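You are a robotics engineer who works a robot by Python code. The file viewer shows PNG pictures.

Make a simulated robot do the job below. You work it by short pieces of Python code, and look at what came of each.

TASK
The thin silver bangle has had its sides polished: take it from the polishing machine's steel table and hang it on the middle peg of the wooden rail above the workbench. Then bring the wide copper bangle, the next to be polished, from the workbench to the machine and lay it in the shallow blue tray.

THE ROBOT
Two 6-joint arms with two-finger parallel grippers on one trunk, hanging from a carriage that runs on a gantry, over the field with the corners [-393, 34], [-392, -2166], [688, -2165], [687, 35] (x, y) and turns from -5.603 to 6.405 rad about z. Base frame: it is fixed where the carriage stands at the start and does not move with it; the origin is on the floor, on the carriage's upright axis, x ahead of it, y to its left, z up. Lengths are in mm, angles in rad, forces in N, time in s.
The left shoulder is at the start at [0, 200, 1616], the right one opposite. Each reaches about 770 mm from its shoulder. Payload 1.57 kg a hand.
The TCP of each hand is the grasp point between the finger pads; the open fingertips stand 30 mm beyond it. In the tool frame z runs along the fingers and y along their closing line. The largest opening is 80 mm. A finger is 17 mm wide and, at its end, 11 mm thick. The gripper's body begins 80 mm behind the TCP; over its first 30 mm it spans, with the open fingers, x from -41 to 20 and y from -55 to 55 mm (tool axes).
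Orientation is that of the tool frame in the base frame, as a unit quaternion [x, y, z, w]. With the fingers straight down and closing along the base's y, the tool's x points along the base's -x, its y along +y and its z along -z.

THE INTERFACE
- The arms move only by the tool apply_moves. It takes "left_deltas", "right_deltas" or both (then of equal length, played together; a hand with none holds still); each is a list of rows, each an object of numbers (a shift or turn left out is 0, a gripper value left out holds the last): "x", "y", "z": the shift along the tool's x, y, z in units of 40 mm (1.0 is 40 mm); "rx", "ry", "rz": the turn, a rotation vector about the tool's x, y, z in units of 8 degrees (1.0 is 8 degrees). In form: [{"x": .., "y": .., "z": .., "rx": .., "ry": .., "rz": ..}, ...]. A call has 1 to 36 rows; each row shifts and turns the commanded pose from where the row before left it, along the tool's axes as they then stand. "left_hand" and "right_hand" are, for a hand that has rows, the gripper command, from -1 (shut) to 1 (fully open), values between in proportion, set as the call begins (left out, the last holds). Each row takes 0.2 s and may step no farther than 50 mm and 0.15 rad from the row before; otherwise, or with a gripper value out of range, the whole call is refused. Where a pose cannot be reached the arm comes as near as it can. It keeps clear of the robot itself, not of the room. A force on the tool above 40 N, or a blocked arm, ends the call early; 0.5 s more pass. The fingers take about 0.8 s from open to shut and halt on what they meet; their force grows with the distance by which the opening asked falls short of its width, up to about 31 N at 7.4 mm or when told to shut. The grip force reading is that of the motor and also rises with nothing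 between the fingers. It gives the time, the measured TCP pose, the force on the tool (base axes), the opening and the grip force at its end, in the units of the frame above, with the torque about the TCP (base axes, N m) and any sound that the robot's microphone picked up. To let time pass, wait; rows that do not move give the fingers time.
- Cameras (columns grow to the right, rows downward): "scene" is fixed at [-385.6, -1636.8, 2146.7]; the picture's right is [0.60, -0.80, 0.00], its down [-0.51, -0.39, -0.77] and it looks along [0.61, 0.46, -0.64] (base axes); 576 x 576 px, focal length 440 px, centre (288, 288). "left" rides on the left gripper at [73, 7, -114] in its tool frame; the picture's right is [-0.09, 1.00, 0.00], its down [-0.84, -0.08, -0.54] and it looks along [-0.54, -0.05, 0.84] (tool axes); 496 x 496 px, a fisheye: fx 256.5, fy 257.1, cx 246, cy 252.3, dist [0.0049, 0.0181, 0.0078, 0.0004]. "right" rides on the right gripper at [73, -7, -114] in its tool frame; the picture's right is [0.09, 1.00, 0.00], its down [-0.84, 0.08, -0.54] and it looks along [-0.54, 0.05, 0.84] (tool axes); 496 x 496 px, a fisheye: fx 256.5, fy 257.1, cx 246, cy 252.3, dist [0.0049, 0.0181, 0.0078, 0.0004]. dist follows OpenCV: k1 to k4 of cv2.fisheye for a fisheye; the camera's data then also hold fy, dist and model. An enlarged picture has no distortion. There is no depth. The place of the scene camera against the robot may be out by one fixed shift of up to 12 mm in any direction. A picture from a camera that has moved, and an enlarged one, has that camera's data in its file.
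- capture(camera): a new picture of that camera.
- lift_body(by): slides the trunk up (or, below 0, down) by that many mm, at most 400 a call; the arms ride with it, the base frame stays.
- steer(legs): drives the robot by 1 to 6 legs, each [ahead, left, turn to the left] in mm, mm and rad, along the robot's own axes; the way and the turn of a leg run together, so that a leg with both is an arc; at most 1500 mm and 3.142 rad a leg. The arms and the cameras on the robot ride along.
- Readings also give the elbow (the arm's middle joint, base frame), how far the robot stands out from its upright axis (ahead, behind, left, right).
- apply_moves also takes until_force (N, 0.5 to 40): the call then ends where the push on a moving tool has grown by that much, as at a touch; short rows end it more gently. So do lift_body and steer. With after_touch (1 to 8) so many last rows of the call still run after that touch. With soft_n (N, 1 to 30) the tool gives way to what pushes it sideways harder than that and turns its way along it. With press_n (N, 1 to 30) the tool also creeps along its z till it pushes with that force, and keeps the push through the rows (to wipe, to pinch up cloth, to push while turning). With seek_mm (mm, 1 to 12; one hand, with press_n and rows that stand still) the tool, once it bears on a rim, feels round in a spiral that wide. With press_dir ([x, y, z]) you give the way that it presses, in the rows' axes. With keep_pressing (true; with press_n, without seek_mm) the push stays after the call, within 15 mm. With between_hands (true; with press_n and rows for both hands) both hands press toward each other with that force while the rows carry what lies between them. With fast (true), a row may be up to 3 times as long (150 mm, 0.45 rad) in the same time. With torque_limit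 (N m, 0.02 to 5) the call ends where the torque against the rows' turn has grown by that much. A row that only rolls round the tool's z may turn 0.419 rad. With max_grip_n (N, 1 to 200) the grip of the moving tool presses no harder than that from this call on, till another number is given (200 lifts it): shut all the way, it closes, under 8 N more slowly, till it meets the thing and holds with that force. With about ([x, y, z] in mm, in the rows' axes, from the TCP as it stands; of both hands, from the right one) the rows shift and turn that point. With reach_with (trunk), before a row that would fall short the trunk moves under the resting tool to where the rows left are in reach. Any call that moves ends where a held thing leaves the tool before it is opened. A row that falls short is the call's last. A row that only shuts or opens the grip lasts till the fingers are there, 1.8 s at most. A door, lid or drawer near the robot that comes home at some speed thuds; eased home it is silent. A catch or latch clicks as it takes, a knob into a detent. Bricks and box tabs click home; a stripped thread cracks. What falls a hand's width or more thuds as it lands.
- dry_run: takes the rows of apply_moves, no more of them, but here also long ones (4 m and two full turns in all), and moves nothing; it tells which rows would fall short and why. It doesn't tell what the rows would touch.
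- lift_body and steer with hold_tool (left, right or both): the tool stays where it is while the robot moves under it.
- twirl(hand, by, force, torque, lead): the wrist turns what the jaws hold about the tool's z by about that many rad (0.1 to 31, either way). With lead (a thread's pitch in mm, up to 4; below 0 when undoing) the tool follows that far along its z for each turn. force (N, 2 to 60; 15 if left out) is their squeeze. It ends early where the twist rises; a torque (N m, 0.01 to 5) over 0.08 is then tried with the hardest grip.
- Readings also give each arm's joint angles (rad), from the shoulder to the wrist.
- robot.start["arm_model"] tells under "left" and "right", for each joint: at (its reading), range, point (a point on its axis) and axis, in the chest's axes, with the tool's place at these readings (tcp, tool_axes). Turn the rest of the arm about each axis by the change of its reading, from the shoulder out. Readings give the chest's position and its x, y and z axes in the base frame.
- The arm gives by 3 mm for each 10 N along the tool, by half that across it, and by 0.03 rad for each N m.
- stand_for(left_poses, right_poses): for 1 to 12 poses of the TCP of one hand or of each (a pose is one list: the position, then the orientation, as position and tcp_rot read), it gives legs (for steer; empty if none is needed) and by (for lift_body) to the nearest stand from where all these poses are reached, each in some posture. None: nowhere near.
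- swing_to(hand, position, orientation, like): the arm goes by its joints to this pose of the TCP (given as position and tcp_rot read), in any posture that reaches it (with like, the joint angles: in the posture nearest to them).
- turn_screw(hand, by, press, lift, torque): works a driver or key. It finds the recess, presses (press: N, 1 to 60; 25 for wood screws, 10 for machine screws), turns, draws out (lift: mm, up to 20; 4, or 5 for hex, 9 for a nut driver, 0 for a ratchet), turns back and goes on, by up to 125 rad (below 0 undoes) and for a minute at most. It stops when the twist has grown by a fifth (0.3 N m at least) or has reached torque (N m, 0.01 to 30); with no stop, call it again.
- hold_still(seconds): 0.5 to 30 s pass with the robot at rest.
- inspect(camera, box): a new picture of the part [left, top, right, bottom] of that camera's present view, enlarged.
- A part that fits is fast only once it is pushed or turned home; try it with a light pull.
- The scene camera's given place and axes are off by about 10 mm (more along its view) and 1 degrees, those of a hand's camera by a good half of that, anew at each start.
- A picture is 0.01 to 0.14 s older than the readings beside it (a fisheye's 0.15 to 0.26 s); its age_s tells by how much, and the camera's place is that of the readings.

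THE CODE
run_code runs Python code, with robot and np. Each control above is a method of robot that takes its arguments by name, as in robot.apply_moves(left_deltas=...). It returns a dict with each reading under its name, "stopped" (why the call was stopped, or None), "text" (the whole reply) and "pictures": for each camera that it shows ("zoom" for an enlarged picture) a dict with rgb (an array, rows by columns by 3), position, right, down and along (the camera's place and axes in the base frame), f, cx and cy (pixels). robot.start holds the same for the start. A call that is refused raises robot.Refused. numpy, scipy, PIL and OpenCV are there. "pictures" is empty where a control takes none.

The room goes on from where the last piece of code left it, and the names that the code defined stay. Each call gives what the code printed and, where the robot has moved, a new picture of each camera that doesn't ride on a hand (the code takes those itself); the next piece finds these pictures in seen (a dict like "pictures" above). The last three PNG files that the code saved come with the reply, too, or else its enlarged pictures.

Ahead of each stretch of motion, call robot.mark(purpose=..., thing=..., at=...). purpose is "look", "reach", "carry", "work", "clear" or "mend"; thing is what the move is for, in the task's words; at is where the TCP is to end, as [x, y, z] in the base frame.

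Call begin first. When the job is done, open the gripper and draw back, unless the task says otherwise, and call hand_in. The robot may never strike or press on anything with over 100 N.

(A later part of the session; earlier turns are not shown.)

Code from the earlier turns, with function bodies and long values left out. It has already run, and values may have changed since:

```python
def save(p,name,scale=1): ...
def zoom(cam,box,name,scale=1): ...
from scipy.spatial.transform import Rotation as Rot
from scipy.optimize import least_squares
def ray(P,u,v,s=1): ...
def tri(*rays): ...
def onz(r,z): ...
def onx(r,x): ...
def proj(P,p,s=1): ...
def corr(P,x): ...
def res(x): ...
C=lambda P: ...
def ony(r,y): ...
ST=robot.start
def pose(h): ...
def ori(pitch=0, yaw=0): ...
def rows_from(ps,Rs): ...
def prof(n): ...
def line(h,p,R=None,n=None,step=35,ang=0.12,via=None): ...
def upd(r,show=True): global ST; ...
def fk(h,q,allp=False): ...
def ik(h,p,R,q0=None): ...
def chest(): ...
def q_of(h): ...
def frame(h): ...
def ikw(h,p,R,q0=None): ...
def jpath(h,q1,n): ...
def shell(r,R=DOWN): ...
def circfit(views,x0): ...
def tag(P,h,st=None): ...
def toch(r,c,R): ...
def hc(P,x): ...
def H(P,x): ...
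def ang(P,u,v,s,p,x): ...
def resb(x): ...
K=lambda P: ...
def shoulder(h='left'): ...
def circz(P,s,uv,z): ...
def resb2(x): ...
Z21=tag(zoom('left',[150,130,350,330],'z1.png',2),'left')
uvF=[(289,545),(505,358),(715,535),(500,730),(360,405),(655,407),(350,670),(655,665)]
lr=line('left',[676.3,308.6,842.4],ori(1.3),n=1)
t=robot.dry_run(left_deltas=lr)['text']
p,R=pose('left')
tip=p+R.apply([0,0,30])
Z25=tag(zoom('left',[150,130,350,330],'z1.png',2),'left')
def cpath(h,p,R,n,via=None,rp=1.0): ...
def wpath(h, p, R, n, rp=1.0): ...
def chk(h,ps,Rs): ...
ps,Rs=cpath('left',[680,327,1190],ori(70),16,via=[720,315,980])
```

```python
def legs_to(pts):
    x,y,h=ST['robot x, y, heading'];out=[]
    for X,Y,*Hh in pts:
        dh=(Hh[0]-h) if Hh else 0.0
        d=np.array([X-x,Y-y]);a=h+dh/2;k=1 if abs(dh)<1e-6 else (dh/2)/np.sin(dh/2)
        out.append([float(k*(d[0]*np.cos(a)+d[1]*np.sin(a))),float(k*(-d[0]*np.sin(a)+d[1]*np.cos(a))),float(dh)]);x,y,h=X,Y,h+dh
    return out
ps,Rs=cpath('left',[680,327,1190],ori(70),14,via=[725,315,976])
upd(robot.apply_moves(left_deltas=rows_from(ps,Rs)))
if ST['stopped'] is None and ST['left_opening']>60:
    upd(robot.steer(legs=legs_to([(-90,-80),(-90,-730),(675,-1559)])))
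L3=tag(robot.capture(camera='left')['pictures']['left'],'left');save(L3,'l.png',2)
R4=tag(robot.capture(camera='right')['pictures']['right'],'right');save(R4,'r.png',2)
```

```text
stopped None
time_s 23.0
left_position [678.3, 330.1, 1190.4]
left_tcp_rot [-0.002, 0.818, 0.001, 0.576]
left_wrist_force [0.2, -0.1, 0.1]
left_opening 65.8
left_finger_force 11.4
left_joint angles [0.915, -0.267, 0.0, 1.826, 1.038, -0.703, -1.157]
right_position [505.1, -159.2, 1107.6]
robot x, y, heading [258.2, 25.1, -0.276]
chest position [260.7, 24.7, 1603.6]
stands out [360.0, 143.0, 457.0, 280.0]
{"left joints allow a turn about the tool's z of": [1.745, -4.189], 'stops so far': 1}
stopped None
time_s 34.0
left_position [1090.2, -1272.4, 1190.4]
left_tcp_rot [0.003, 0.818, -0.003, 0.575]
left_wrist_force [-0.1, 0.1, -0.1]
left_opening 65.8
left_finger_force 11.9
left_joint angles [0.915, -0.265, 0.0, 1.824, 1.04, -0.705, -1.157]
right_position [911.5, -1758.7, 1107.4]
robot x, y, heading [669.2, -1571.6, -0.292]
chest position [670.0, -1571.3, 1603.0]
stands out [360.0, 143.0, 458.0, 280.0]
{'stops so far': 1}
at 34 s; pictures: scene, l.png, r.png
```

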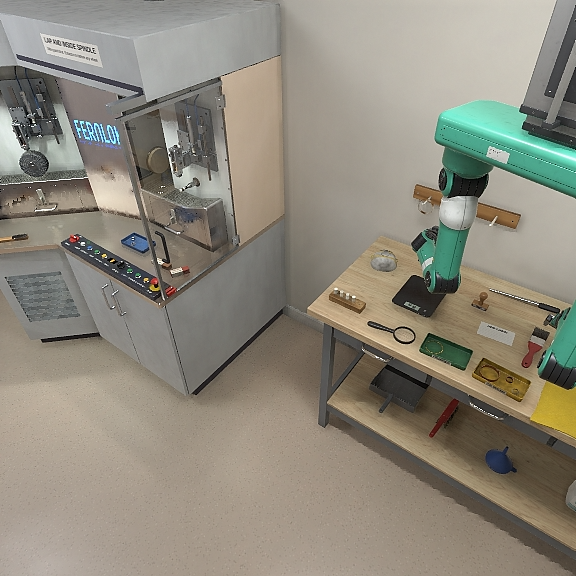

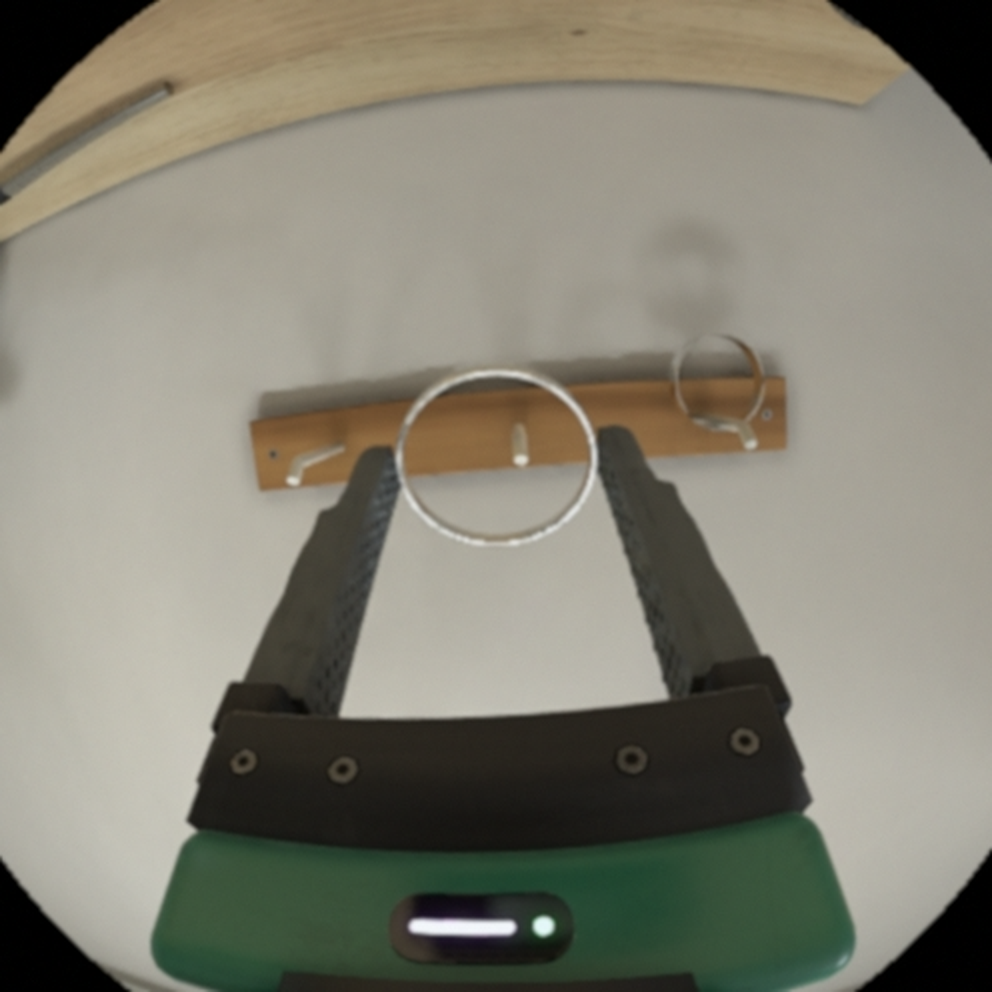

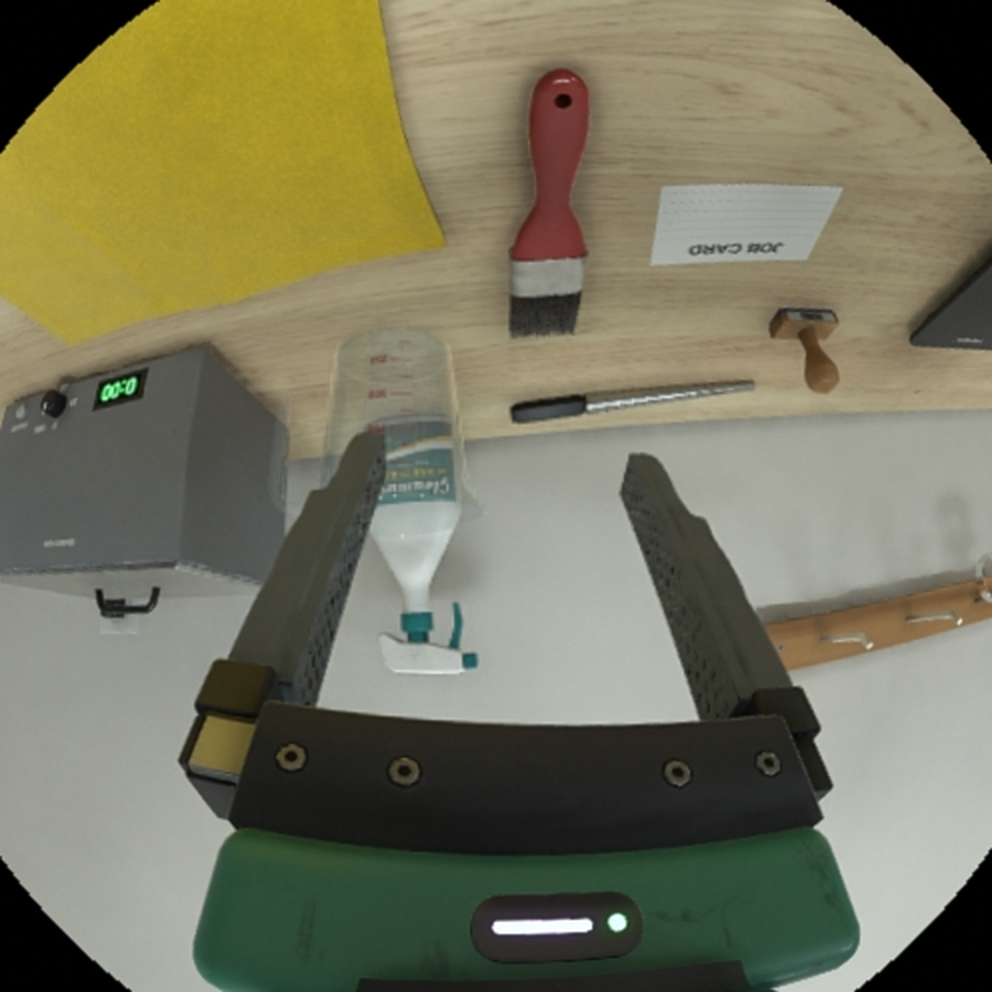

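```python
Z26=tag(zoom('left',[215,180,305,270],'z1.png',2),'left')
Z27=tag(zoom('right',[436,280,496,340],'z2.png',2),'right')
Z28=zoom('scene',[455,335,551,431],'z3.png',2)
```

```text
at 34 s; pictures: z1.png, z2.png, z3.png
```

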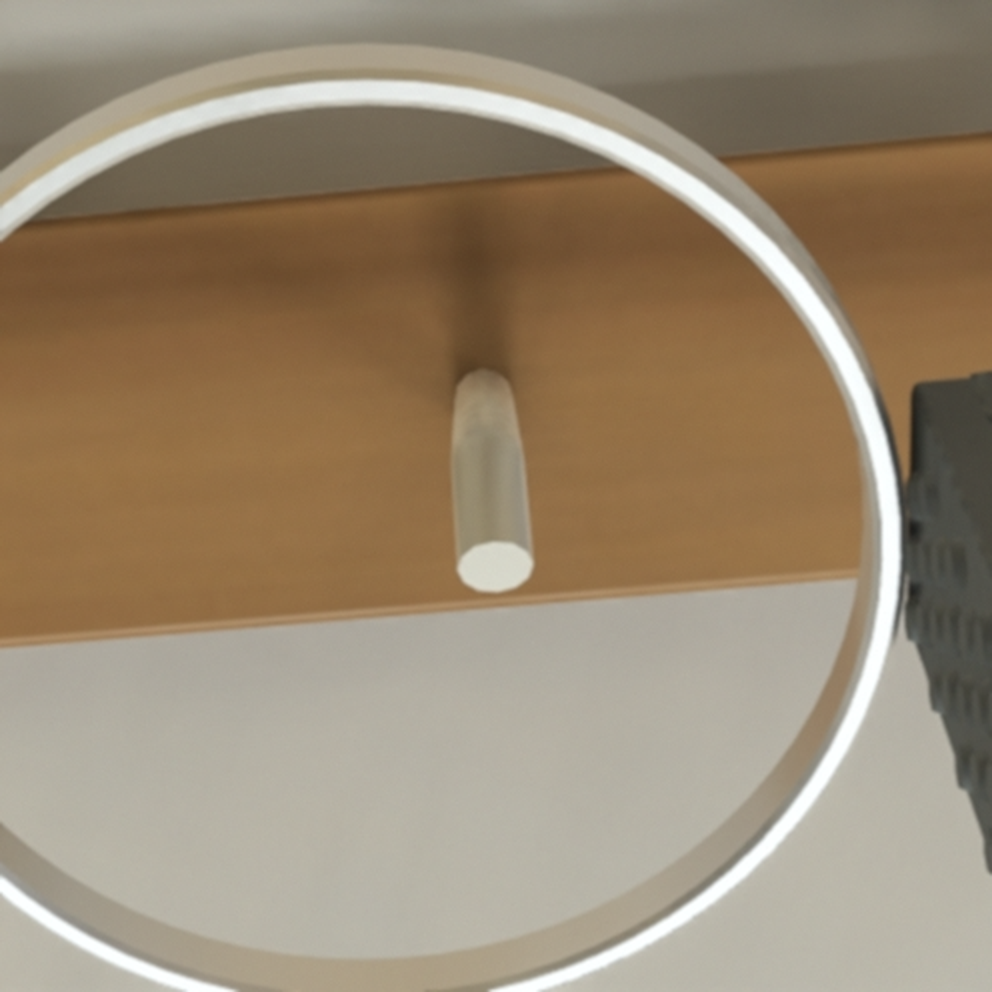

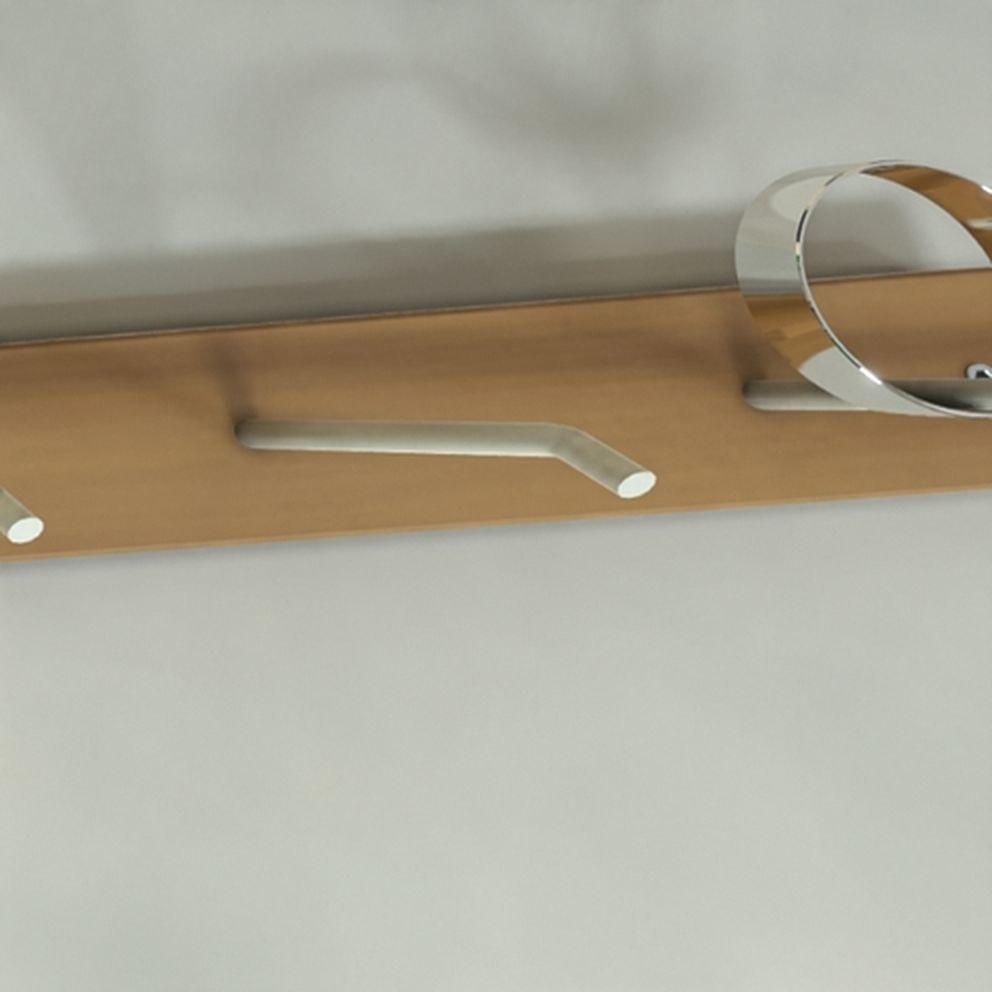

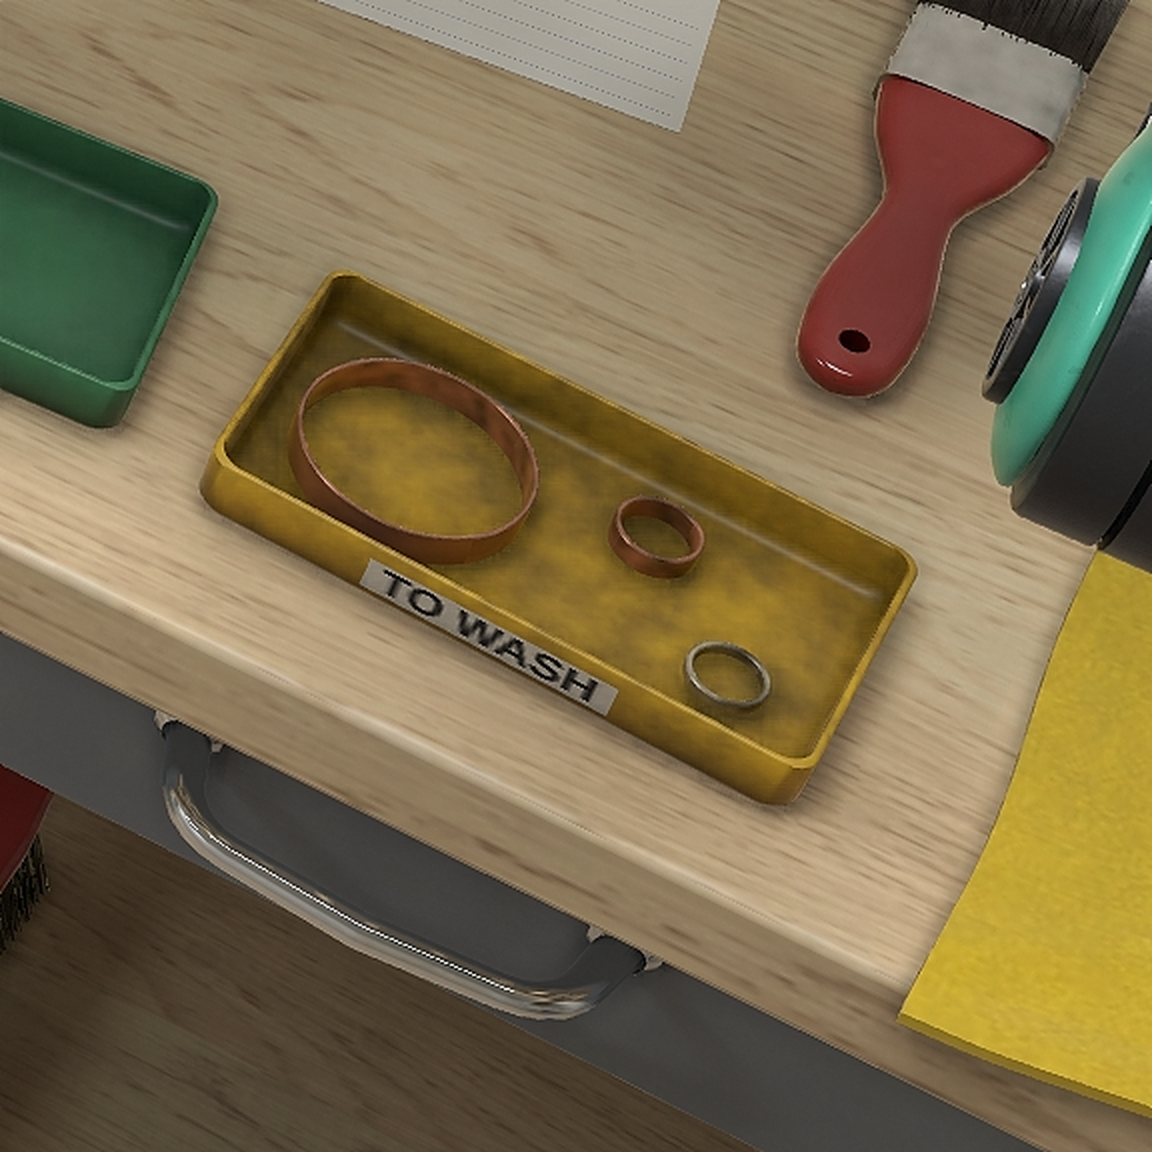

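```python
PT,e=tri(ray(K(Z26),495,566,2),ray(K(Z27),637,484,2));print('tip',PT,e)
PB,e=tri(ray(K(Z26),484,396,2),ray(K(Z27),248,433,2));print('base',PB,e)
print('knee',ony(ray(K(Z27),562,442,2),PT[1]),'dia',onx(ray(K(Z26),458,567,2),PT[0])-onx(ray(K(Z26),533,565,2),PT[0]))
# bangle in tool frame
def intool(P,u,v,s,z):
    o,d=ray(K(P),u,v,s);return onz((P['tR'].inv().apply(o-P['tp']),P['tR'].inv().apply(d)),z)
pp=np.array([intool(Z25,u,v,2,26.5) for u,v in((271,515),(488,326),(699,510),(488,702),(345,372),(640,378),(335,643),(640,635))])
f=least_squares(lambda x:np.hypot(*(pp[:,:2]-x[:2]).T)-x[2],[0,0,32]);print(f.x)
RC=np.array([f.x[0],f.x[1],28.5])
Rp=ori(83)
def tcp_for(c,R=Rp): return np.array(c,float)-R.apply(RC)
for c in ([PT[0]-15,PT[1],PT[2]-3],[1290,PT[1],1175],[1290,PT[1],1160]):print(ikw('left',tcp_for(c),Rp))
print('card corner',tri(ray(C(Z28),680,131,2),ray(K(R4),662,186,2)),'brush hole',tri(ray(C(Z28),854,340,2),ray(K(R4),563,101,2)))
```

```text
tip [ 1241.15 -1264.24  1198.59] [1.5, 1.5]
base [ 1336.27 -1263.63  1188.46] [1.7, 1.7]
knee [ 1253.98 -1264.24  1187.78] dia [ 0.   -7.95 -0.49]
[-0.72  1.8  31.06]
(array([ 0.72,  0.05,  0.  ,  1.33,  1.69, -0.43, -1.76]), 2.3778168595745833e-11)
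(array([ 0.64,  0.33,  0.  ,  0.85,  2.2 , -0.44, -2.3 ]), 3.782825240427274e-13)
(array([ 0.64,  0.38,  0.  ,  0.67,  2.37, -0.52, -2.49]), 3.07129795729231e-13)
card corner (array([  989.98, -1642.97,   883.98]), [1.9, 1.9]) brush hole (array([  916.3 , -1710.28,   901.18]), [3.7, 3.7])
at 34 s; pictures: none, as the robot has not moved
```

```python
from scipy.interpolate import PchipInterpolator as PI
def spath(h,keys,off=(0,0,0)):
    # keys: (row, point, rotation) for the point 'off' of the tool
    p0,R0=pose(h);T=[0]+[k[0] for k in keys]
    P=np.array([p0+R0.apply(off)]+[np.array(k[1],float) for k in keys]);W=np.array([np.zeros(3)]+[(R0.inv()*k[2]).as_rotvec() for k in keys])
    t=np.arange(T[-1]+1);Rs=[R0*Rot.from_rotvec(w) for w in PI(T,W)(t)]
    return [p-R.apply(off) for p,R in zip(PI(T,P)(t),Rs)],Rs
p,R=pose('left');c0=p+R.apply(RC);print(c0)
y=-1264.0
ps,Rs=spath('left',[(1,c0+[10,1,1.5],ori(71.5,-.5)),(6,[1222,y,1194],Rp),(9,[1264,y,1189],Rp),(12,[1287,y,1175],Rp),(13,[1288,y,1169],Rp)],RC)
if chk('left',ps,Rs):
    robot.mark(purpose='carry',thing='thin silver bangle',at=[float(v) for v in tcp_for([1288,y,1162])])
    upd(robot.apply_moves(left_deltas=rows_from(ps,Rs)))
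    Z29=tag(zoom('left',[160,160,340,340],'z1.png',2),'left')
    Z30=tag(zoom('right',[436,270,496,330],'z2.png',2),'right')
```

```text
[ 1117.28 -1270.83  1181.43]
[ 1090.2 -1272.4  1190.4] [ 0.92 -0.27  0.    1.82  1.04 -0.7  -1.16] 0.0
[ 1100.   -1271.4   1191.29] [ 0.89 -0.24  0.    1.79  1.07 -0.67 -1.18] 0.0
[ 1114.85 -1270.14  1192.49] [ 0.86 -0.2   0.    1.72  1.14 -0.62 -1.24] 0.0
[ 1133.9  -1268.67  1193.93] [ 0.83 -0.15  0.    1.63  1.27 -0.56 -1.36] 0.0
[ 1154.91 -1267.27  1195.31] [ 0.79 -0.09  0.    1.53  1.44 -0.5  -1.52] 0.0
[ 1175.6  -1266.22  1196.35] [ 0.76 -0.02  0.    1.42  1.6  -0.47 -1.68] 0.0
[ 1193.62 -1265.8   1196.75] [ 0.73  0.04  0.    1.34  1.7  -0.44 -1.77] 0.0
[ 1209.38 -1265.8   1196.  ] [ 0.7   0.09  0.    1.27  1.75 -0.42 -1.82] 0.0
[ 1223.87 -1265.8   1194.14] [ 0.68  0.14  0.    1.19  1.81 -0.41 -1.89] 0.0
[ 1235.62 -1265.8   1191.75] [ 0.67  0.19  0.    1.12  1.89 -0.4  -1.96] 0.0
[ 1245.64 -1265.8   1188.23] [ 0.66  0.23  0.    1.04  1.98 -0.4  -2.06] 0.0
[ 1254.17 -1265.8   1183.22] [ 0.65  0.28  0.    0.95  2.09 -0.42 -2.18] 0.0
[ 1258.62 -1265.8   1177.75] [ 0.64  0.31  0.    0.87  2.18 -0.44 -2.28] 0.0
[ 1259.62 -1265.8   1171.75] [ 0.64  0.34  0.    0.8   2.26 -0.46 -2.36] 0.0
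every row is in reach
stopped None
time_s 37.2
left_position [1259.8, -1266.6, 1171.2]
left_tcp_rot [0.0, 0.749, 0.0, 0.663]
left_wrist_force [-0.6, -0.2, -0.1]
left_opening 65.8
left_finger_force 11.2
left_joint angles [0.644, 0.339, 0.0, 0.791, 2.265, -0.468, -2.365]
right_position [911.7, -1759.0, 1107.5]
robot x, y, heading [669.3, -1571.8, -0.292]
chest position [670.2, -1571.6, 1603.0]
stands out [521.0, 143.0, 512.0, 280.0]
{"left joints allow a turn about the tool's z of": [0.524, -5.411], 'stops so far': 1}
at 37 s; pictures: scene, z1.png, z2.png
```

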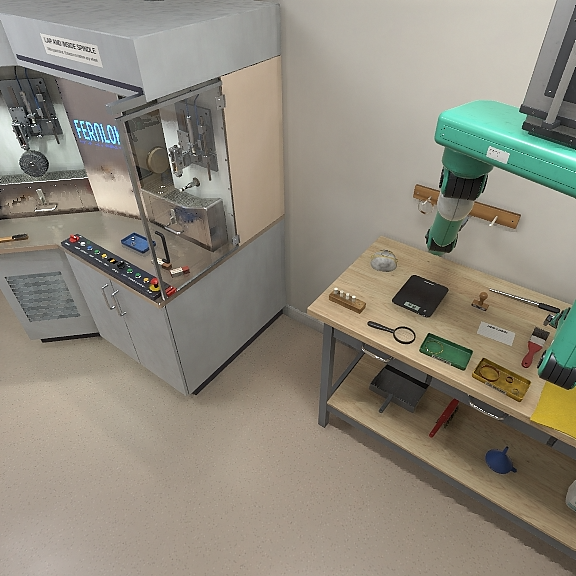

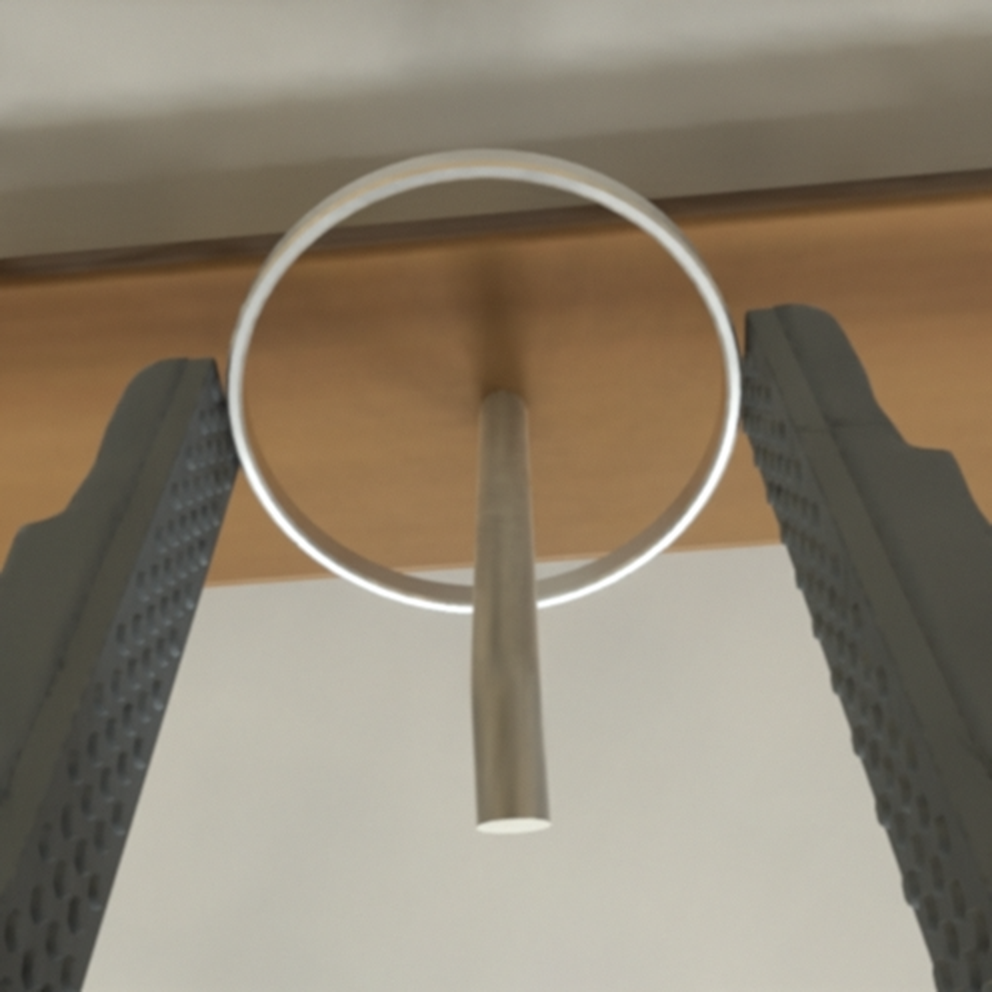

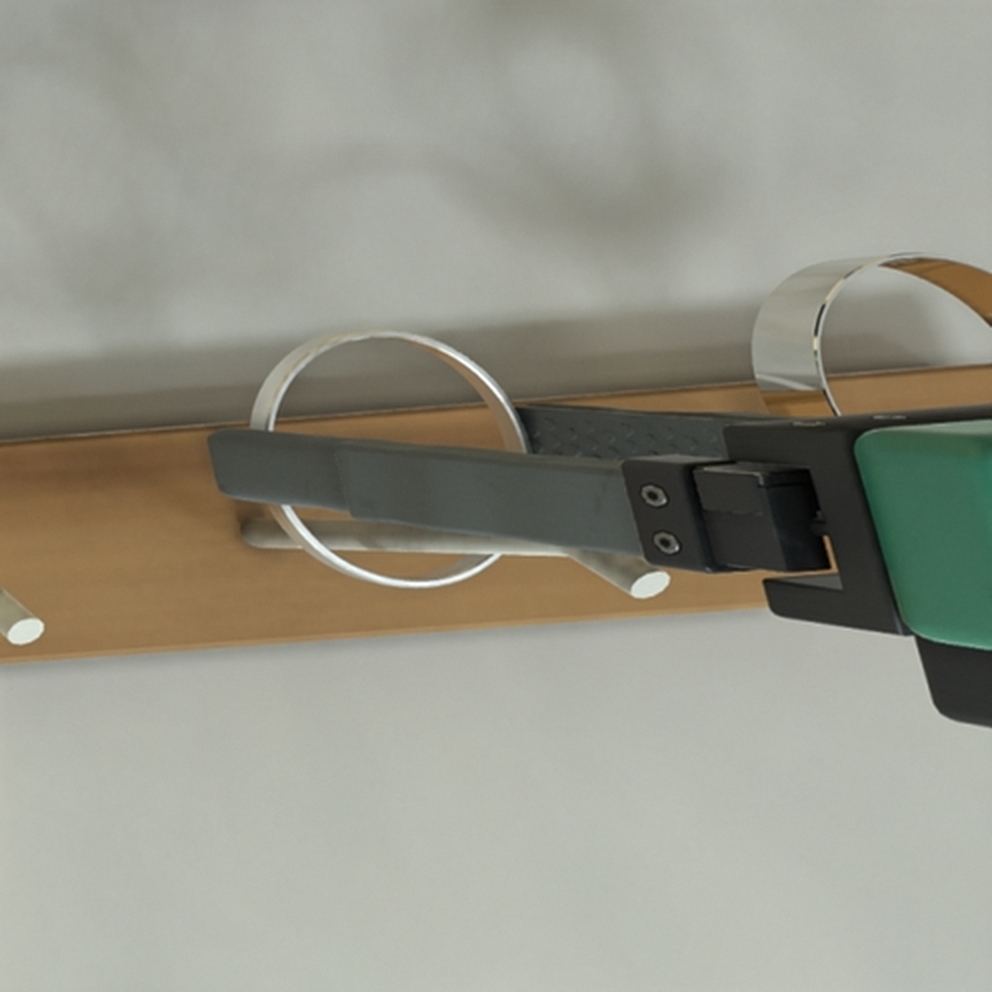

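```python
p,R=pose('left')
upd(robot.apply_moves(left_deltas=line('left',p+[0,0.7,-5.8],n=2)),False);print(ST['left_position'],ST['left_wrist_force'],ST['stopped'])
Z31=tag(zoom('right',[436,270,496,330],'z1.png',2),'right')
robot.mark(purpose='clear',thing='thin silver bangle',at=[1150,-1266,1170])
upd(robot.apply_moves(left_deltas=[{}],left_hand=1))
Z32=tag(zoom('right',[436,270,496,330],'z2.png',2),'right')
Z33=tag(zoom('left',[160,160,340,340],'z3.png',2),'left')
for z in (896,):
    pp=np.array([onz(ray(C(Z28),u,v,2),z) for u,v in((300,425),(385,359),(536,480),(452,537),(325,375),(490,402),(515,520),(350,497))])
    f=least_squares(lambda x:np.hypot(*(pp[:,:2]-x[:2]).T)-x[2],np.r_[pp.mean(0)[:2],32]);print(f.x,f.fun)
print([onz(ray(C(Z28),u,v,2),906) for u,v in((330,281),(222,445),(232,468),(780,760),(815,760),(910,580),(897,548),(360,279))])
```

```text
[1259.1, -1264.1, 1166.5] [-0.3, 0.1, 0.5] None
stopped None
time_s 38.9
left_position [1259.1, -1264.1, 1166.4]
left_tcp_rot [0.0, 0.749, -0.001, 0.663]
left_wrist_force [-0.5, -0.2, 0.4]
left_opening 79.9
left_finger_force 0.1
left_joint angles [0.646, 0.361, 0.0, 0.728, 2.32, -0.496, -2.428]
right_position [911.7, -1759.0, 1107.5]
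robot x, y, heading [669.3, -1571.8, -0.292]
chest position [670.2, -1571.6, 1603.0]
stands out [523.0, 143.0, 520.0, 280.0]
{'left_mean force': [-0.05, -0.13, 0.14], 'right_mean force': [0.09, 0.23, 0.25], "left joints allow a turn about the tool's z of": [0.524, -5.411], 'stops so far': 1}
[  808.87 -1615.6     32.3 ] [ 0.4   0.39  0.24  0.24  0.09 -0.85  0.37 -0.88]
[array([  846.41, -1575.  ,   906.  ]), array([  766.74, -1569.81,   906.  ]), array([  760.19, -1574.97,   906.  ]), array([  749.11, -1730.1 ,   906.  ]), array([  754.73, -1737.83,   906.  ]), array([  833.22, -1743.04,   906.  ]), array([  842.72, -1737.15,   906.  ]), array([  852.41, -1581.98,   906.  ])]
at 39 s; pictures: scene, z1.png, z2.png, z3.png
```

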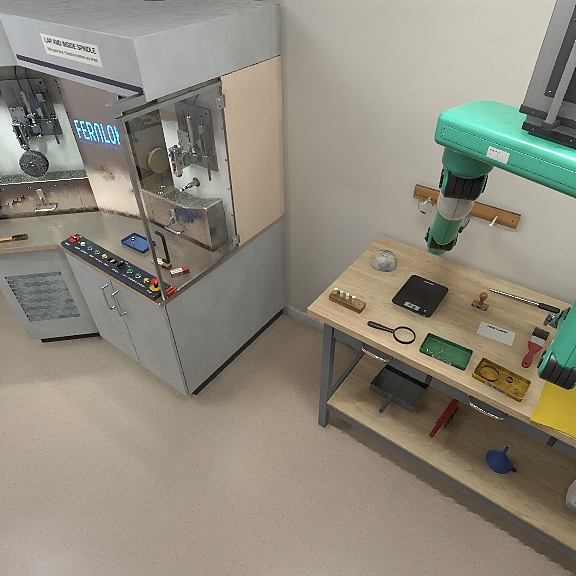

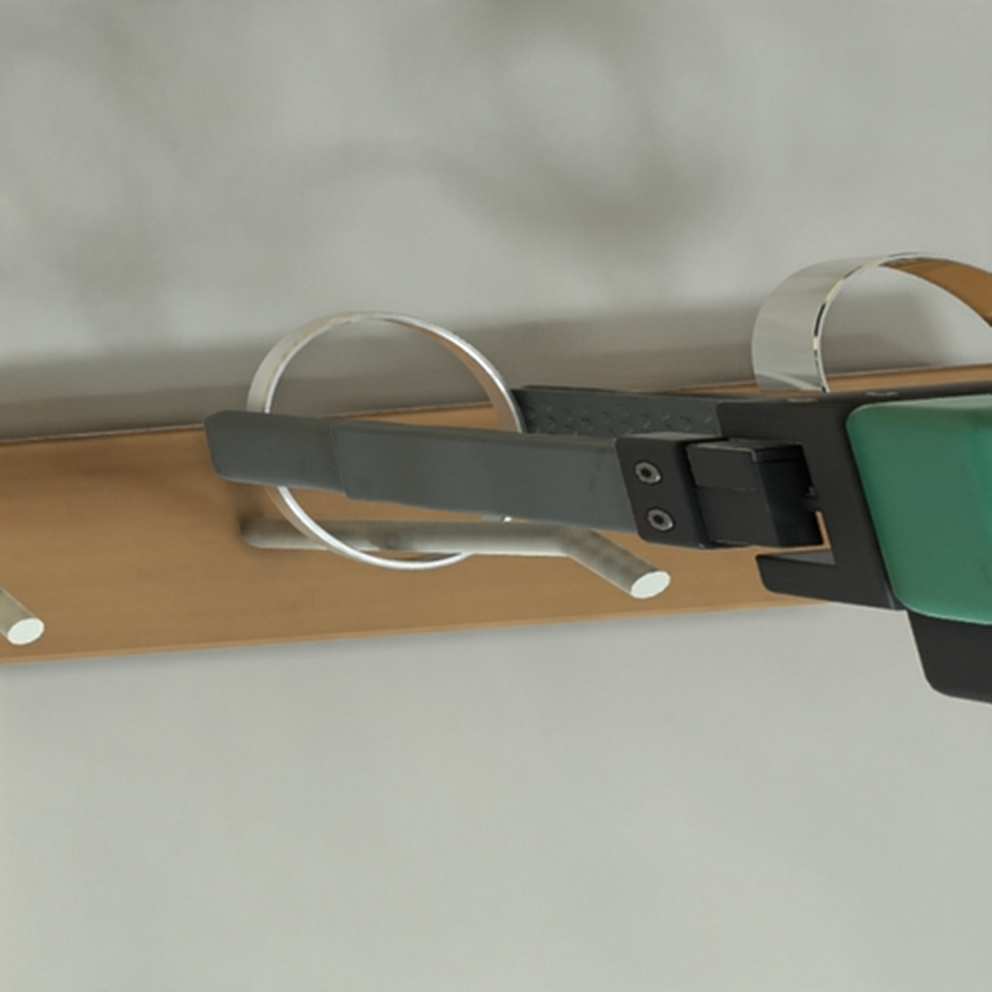

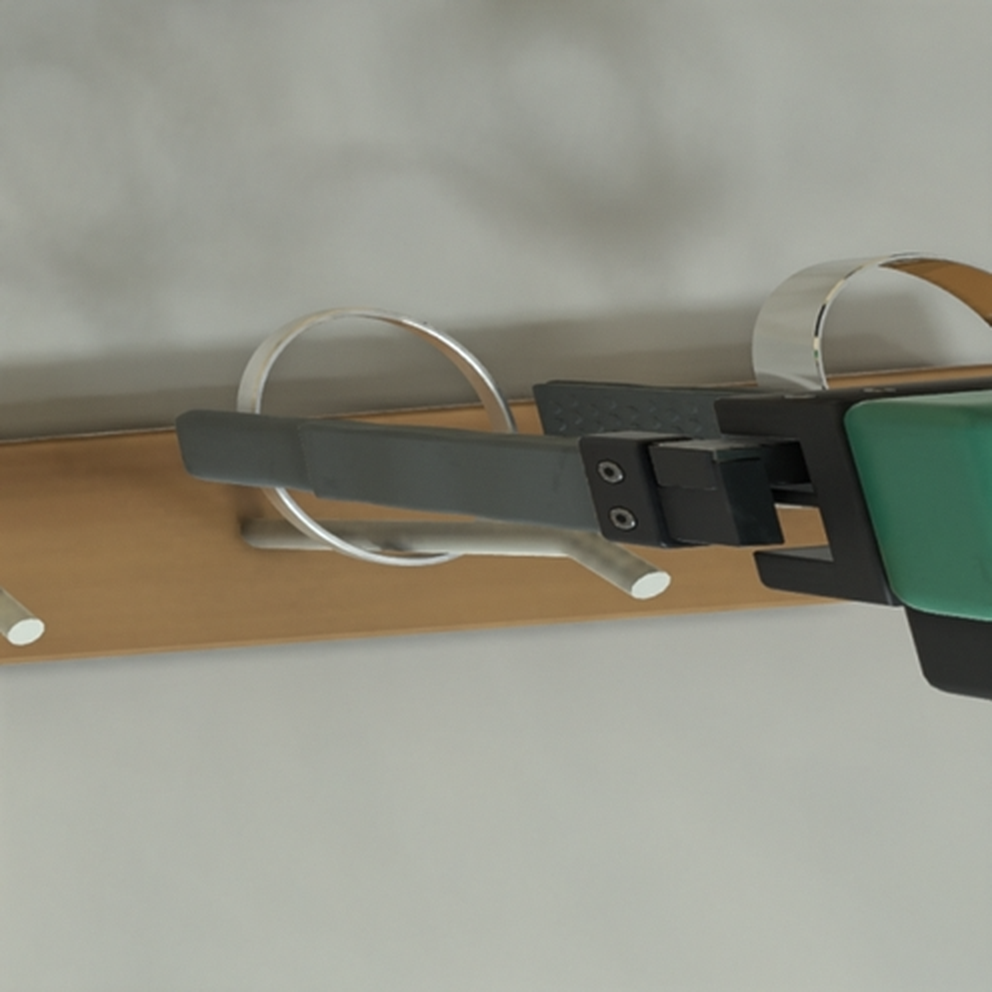

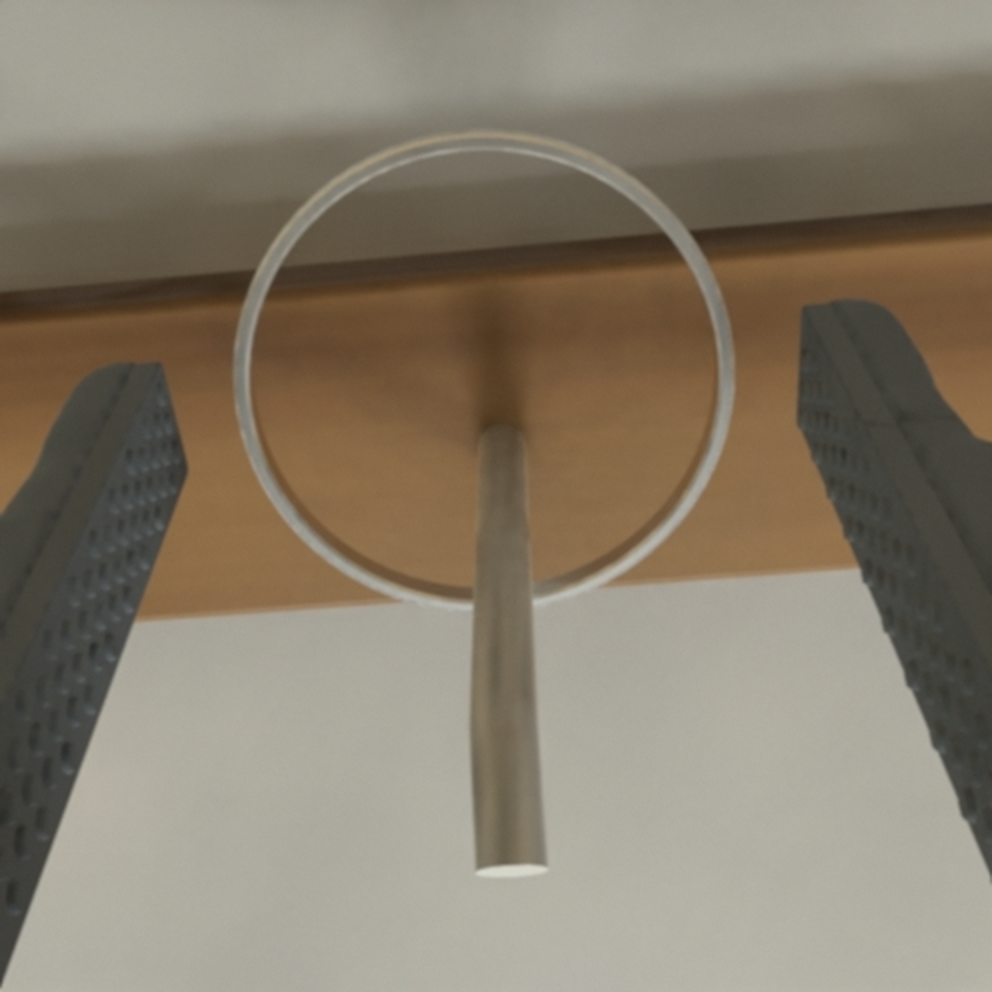

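```python
def jspline(h,keys):
    c,Rc=frame(h);T=[0]+[k[0] for k in keys];Q=np.array([q_of(h)]+[k[1] for k in keys])
    F=[fk(h,q) for q in PI(T,Q)(np.arange(T[-1]+1))]
    return [c+Rc.apply(a) for a,b in F],[Rc*b for a,b in F]
p,R=pose('left')
qa,_=ikw('left',p+[-12,0,1],R);qb,_=ikw('left',p+[-42,0,3],R,qa);qc,_=ikw('left',p+[-80,-3,3],ori(81),qb)
qM=np.array([-.23,-.15,0,1.65,0,-.85,-.28])
ps,Rs=jspline('left',[(1,qa),(2,qb),(3,qc),(16,qM)])
rw=rows_from(ps,Rs);print([(round(40*np.linalg.norm([r['x'],r['y'],r['z']])),round(np.radians(8)*np.linalg.norm([r['rx'],r['ry'],r['rz']]),2)) for r in rw])
ok=chk('left',ps,Rs)
```

```text
[(12, np.float64(0.0)), (30, np.float64(0.0)), (38, np.float64(0.04)), (13, np.float64(0.06)), (13, np.float64(0.06)), (14, np.float64(0.07)), (15, np.float64(0.07)), (16, np.float64(0.07)), (17, np.float64(0.07)), (20, np.float64(0.07)), (24, np.float64(0.07)), (29, np.float64(0.08)), (35, np.float64(0.1)), (42, np.float64(0.12)), (50, np.float64(0.14)), (59, np.float64(0.18))]
[ 1259.1 -1264.1  1166.4] [ 0.65  0.36  0.    0.73  2.32 -0.5  -2.43] 0.0
[ 1247.1 -1264.1  1167.4] [ 0.66  0.3   0.    0.84  2.23 -0.47 -2.33] 0.0
[ 1217.1 -1264.1  1169.4] [ 0.7   0.17  0.    1.04  2.06 -0.46 -2.16] 0.0
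[ 1179.1 -1267.1  1169.4] [ 0.74  0.02  0.    1.27  1.79 -0.46 -1.89] 0.0
[ 1171.65 -1275.45  1163.26] [ 0.74 -0.01  0.    1.33  1.59 -0.46 -1.7 ] 0.0
[ 1164.39 -1283.77  1155.93] [ 0.73 -0.03  0.    1.39  1.4  -0.47 -1.52] 0.0
[ 1157.37 -1292.58  1147.83] [ 0.71 -0.06  0.    1.44  1.21 -0.48 -1.34] 0.0
[ 1150.63 -1302.44  1139.33] [ 0.68 -0.08  0.    1.48  1.02 -0.49 -1.17] 0.0
[ 1144.21 -1314.02  1130.78] [ 0.64 -0.09  0.    1.52  0.85 -0.51 -1.  ] 0.0
[ 1138.03 -1328.08  1122.43] [ 0.59 -0.11  0.    1.55  0.68 -0.54 -0.85] 0.0
[ 1131.88 -1345.43  1114.46] [ 0.52 -0.12  0.    1.58  0.53 -0.57 -0.71] 0.0
[ 1125.31 -1366.95  1106.94] [ 0.44 -0.13  0.    1.6   0.39 -0.6  -0.59] 0.0
[ 1117.44 -1393.49  1099.8 ] [ 0.35 -0.14  0.    1.62  0.27 -0.64 -0.48] 0.0
[ 1106.9  -1425.75  1092.84] [ 0.23 -0.14  0.    1.63  0.17 -0.69 -0.4 ] 0.0
[ 1091.59 -1464.06  1085.81] [ 0.1  -0.15  0.    1.64  0.09 -0.74 -0.33] 0.0
[ 1068.7  -1508.03  1078.39] [-0.06 -0.15  0.    1.65  0.03 -0.79 -0.29] 0.0
[ 1034.69 -1556.06  1070.34] [-0.23 -0.15  0.    1.65  0.   -0.85 -0.28] 0.0
every row is in reach
at 39 s; pictures: scene
```

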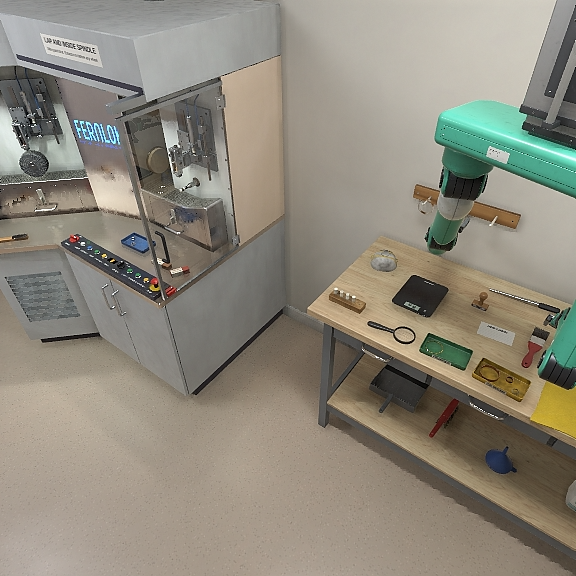

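```python
def retime(ps,Rs,step=36,ang=0.125):
    ps=np.array(ps);d=[max(np.linalg.norm(ps[i]-ps[i-1])/step,(Rs[i-1].inv()*Rs[i]).magnitude()/ang) for i in range(1,len(ps))]
    s=np.r_[0,np.cumsum(d)];n=int(np.ceil(s[-1]+1.2));idx=[int(np.argmin(abs(s-t*s[-1]))) for t in prof(n)];idx[-1]=len(ps)-1
    return [ps[i] for i in idx],[Rs[i] for i in idx]
def jdense(h,Q):
    c,Rc=frame(h);F=[fk(h,q) for q in Q];return [c+Rc.apply(a) for a,b in F],[Rc*b for a,b in F]
q0=q_of('left');qd,_=ikw('left',p+[-115,0,3],ori(80),qc)
Q=[q0+(qb-q0)*t for t in np.linspace(0,1,40)]+[(1-t)**2*qb+2*t*(1-t)*qd+t*t*qM for t in np.linspace(0,1,300)[1:]]
ps,Rs=retime(*jdense('left',Q))
if chk('left',ps,Rs):
    robot.mark(purpose='clear',thing='thin silver bangle',at=[float(v) for v in ps[-1]])
    upd(robot.apply_moves(left_deltas=rows_from(ps,Rs)))
    robot.mark(purpose='reach',thing='wide copper bangle',at=[809,-1616,918])
    sh=shoulder();want=np.array([809,-1615.6])-335*np.array([np.cos(np.radians(-30)),np.sin(np.radians(-30))])
    x,y,h=ST['robot x, y, heading'];d=want-sh[:2]
    if ST['stopped'] is None: upd(robot.steer(legs=legs_to([(x+d[0],y+d[1])])))
    L4=tag(robot.capture(camera='left')['pictures']['left'],'left');save(L4,'l.png',2)
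    u,v=proj(K(L4),[809,-1630,896]);print(u,v)
    Z34=tag(zoom('left',[int(u-75),max(0,int(v-75)),int(u+75),max(0,int(v-75))+150],'z1.png',2),'left')
    Z35=zoom('scene',[405,155,525,275],'z2.png',1.6)
```

```text
[ 1259.1 -1264.1  1166.4] [ 0.65  0.36  0.    0.73  2.32 -0.5  -2.43] 0.0
[ 1243.68 -1264.29  1166.42] [ 0.67  0.29  0.    0.85  2.22 -0.48 -2.32] 0.0
[ 1212.15 -1264.74  1169.26] [ 0.7   0.15  0.    1.07  2.03 -0.47 -2.13] 0.0
[ 1193.34 -1292.76  1166.07] [ 0.69  0.07  0.    1.19  1.82 -0.5  -1.94] 0.0
[ 1184.1  -1325.08  1160.78] [ 0.65  0.03  0.    1.26  1.67 -0.53 -1.8 ] 0.0
[ 1175.21 -1357.76  1153.76] [ 0.6  -0.    0.    1.31  1.53 -0.56 -1.66] 0.0
[ 1164.99 -1389.82  1145.21] [ 0.55 -0.03  0.    1.36  1.39 -0.58 -1.54] 0.0
[ 1152.33 -1421.73  1134.94] [ 0.48 -0.05  0.    1.4   1.24 -0.61 -1.4 ] 0.0
[ 1138.12 -1450.24  1124.05] [ 0.41 -0.07  0.    1.44  1.1  -0.64 -1.27] 0.0
[ 1120.48 -1478.33  1111.41] [ 0.32 -0.09  0.    1.48  0.94 -0.67 -1.12] 0.0
[ 1100.81 -1502.97  1098.33] [ 0.23 -0.1   0.    1.52  0.76 -0.7  -0.97] 0.0
[ 1078.4  -1524.8   1084.88] [ 0.11 -0.12  0.    1.56  0.56 -0.74 -0.78] 0.0
[ 1057.51 -1540.71  1074.48] [-0.02 -0.13  0.    1.6   0.34 -0.78 -0.59] 0.0
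[ 1041.24 -1551.41  1069.83] [-0.15 -0.14  0.    1.63  0.12 -0.83 -0.39] 0.0
[ 1034.69 -1556.06  1070.34] [-0.23 -0.15  0.    1.65 -0.   -0.85 -0.28] 0.0
every row is in reach
stopped None
time_s 42.8
left_position [1034.9, -1556.9, 1068.9]
left_tcp_rot [0.366, 0.874, -0.037, 0.316]
left_wrist_force [0.7, 0.0, 0.7]
left_opening 79.9
left_finger_force 0.1
left_joint angles [-0.234, -0.15, 0.0, 1.646, -0.007, -0.85, -0.269]
right_position [911.8, -1759.0, 1107.5]
robot x, y, heading [669.3, -1571.8, -0.292]
chest position [670.2, -1571.6, 1603.0]
stands out [391.0, 143.0, 276.0, 280.0]
{"left joints allow a turn about the tool's z of": [2.618, -3.142], 'stops so far': 1}
stopped None
time_s 44.6
left_position [832.3, -1625.9, 1068.4]
left_tcp_rot [0.366, 0.874, -0.038, 0.317]
left_wrist_force [0.7, -0.1, 0.2]
left_opening 79.9
left_finger_force 0.1
left_joint angles [-0.234, -0.15, 0.0, 1.646, -0.005, -0.848, -0.271]
right_position [706.3, -1829.0, 1105.3]
robot x, y, heading [471.1, -1641.2, -0.286]
chest position [466.1, -1641.4, 1603.2]
stands out [391.0, 143.0, 276.0, 280.0]
{'stops so far': 1}
184.1582281956792 77.10147216091428
at 45 s; pictures: scene, l.png, z1.png, z2.png
```

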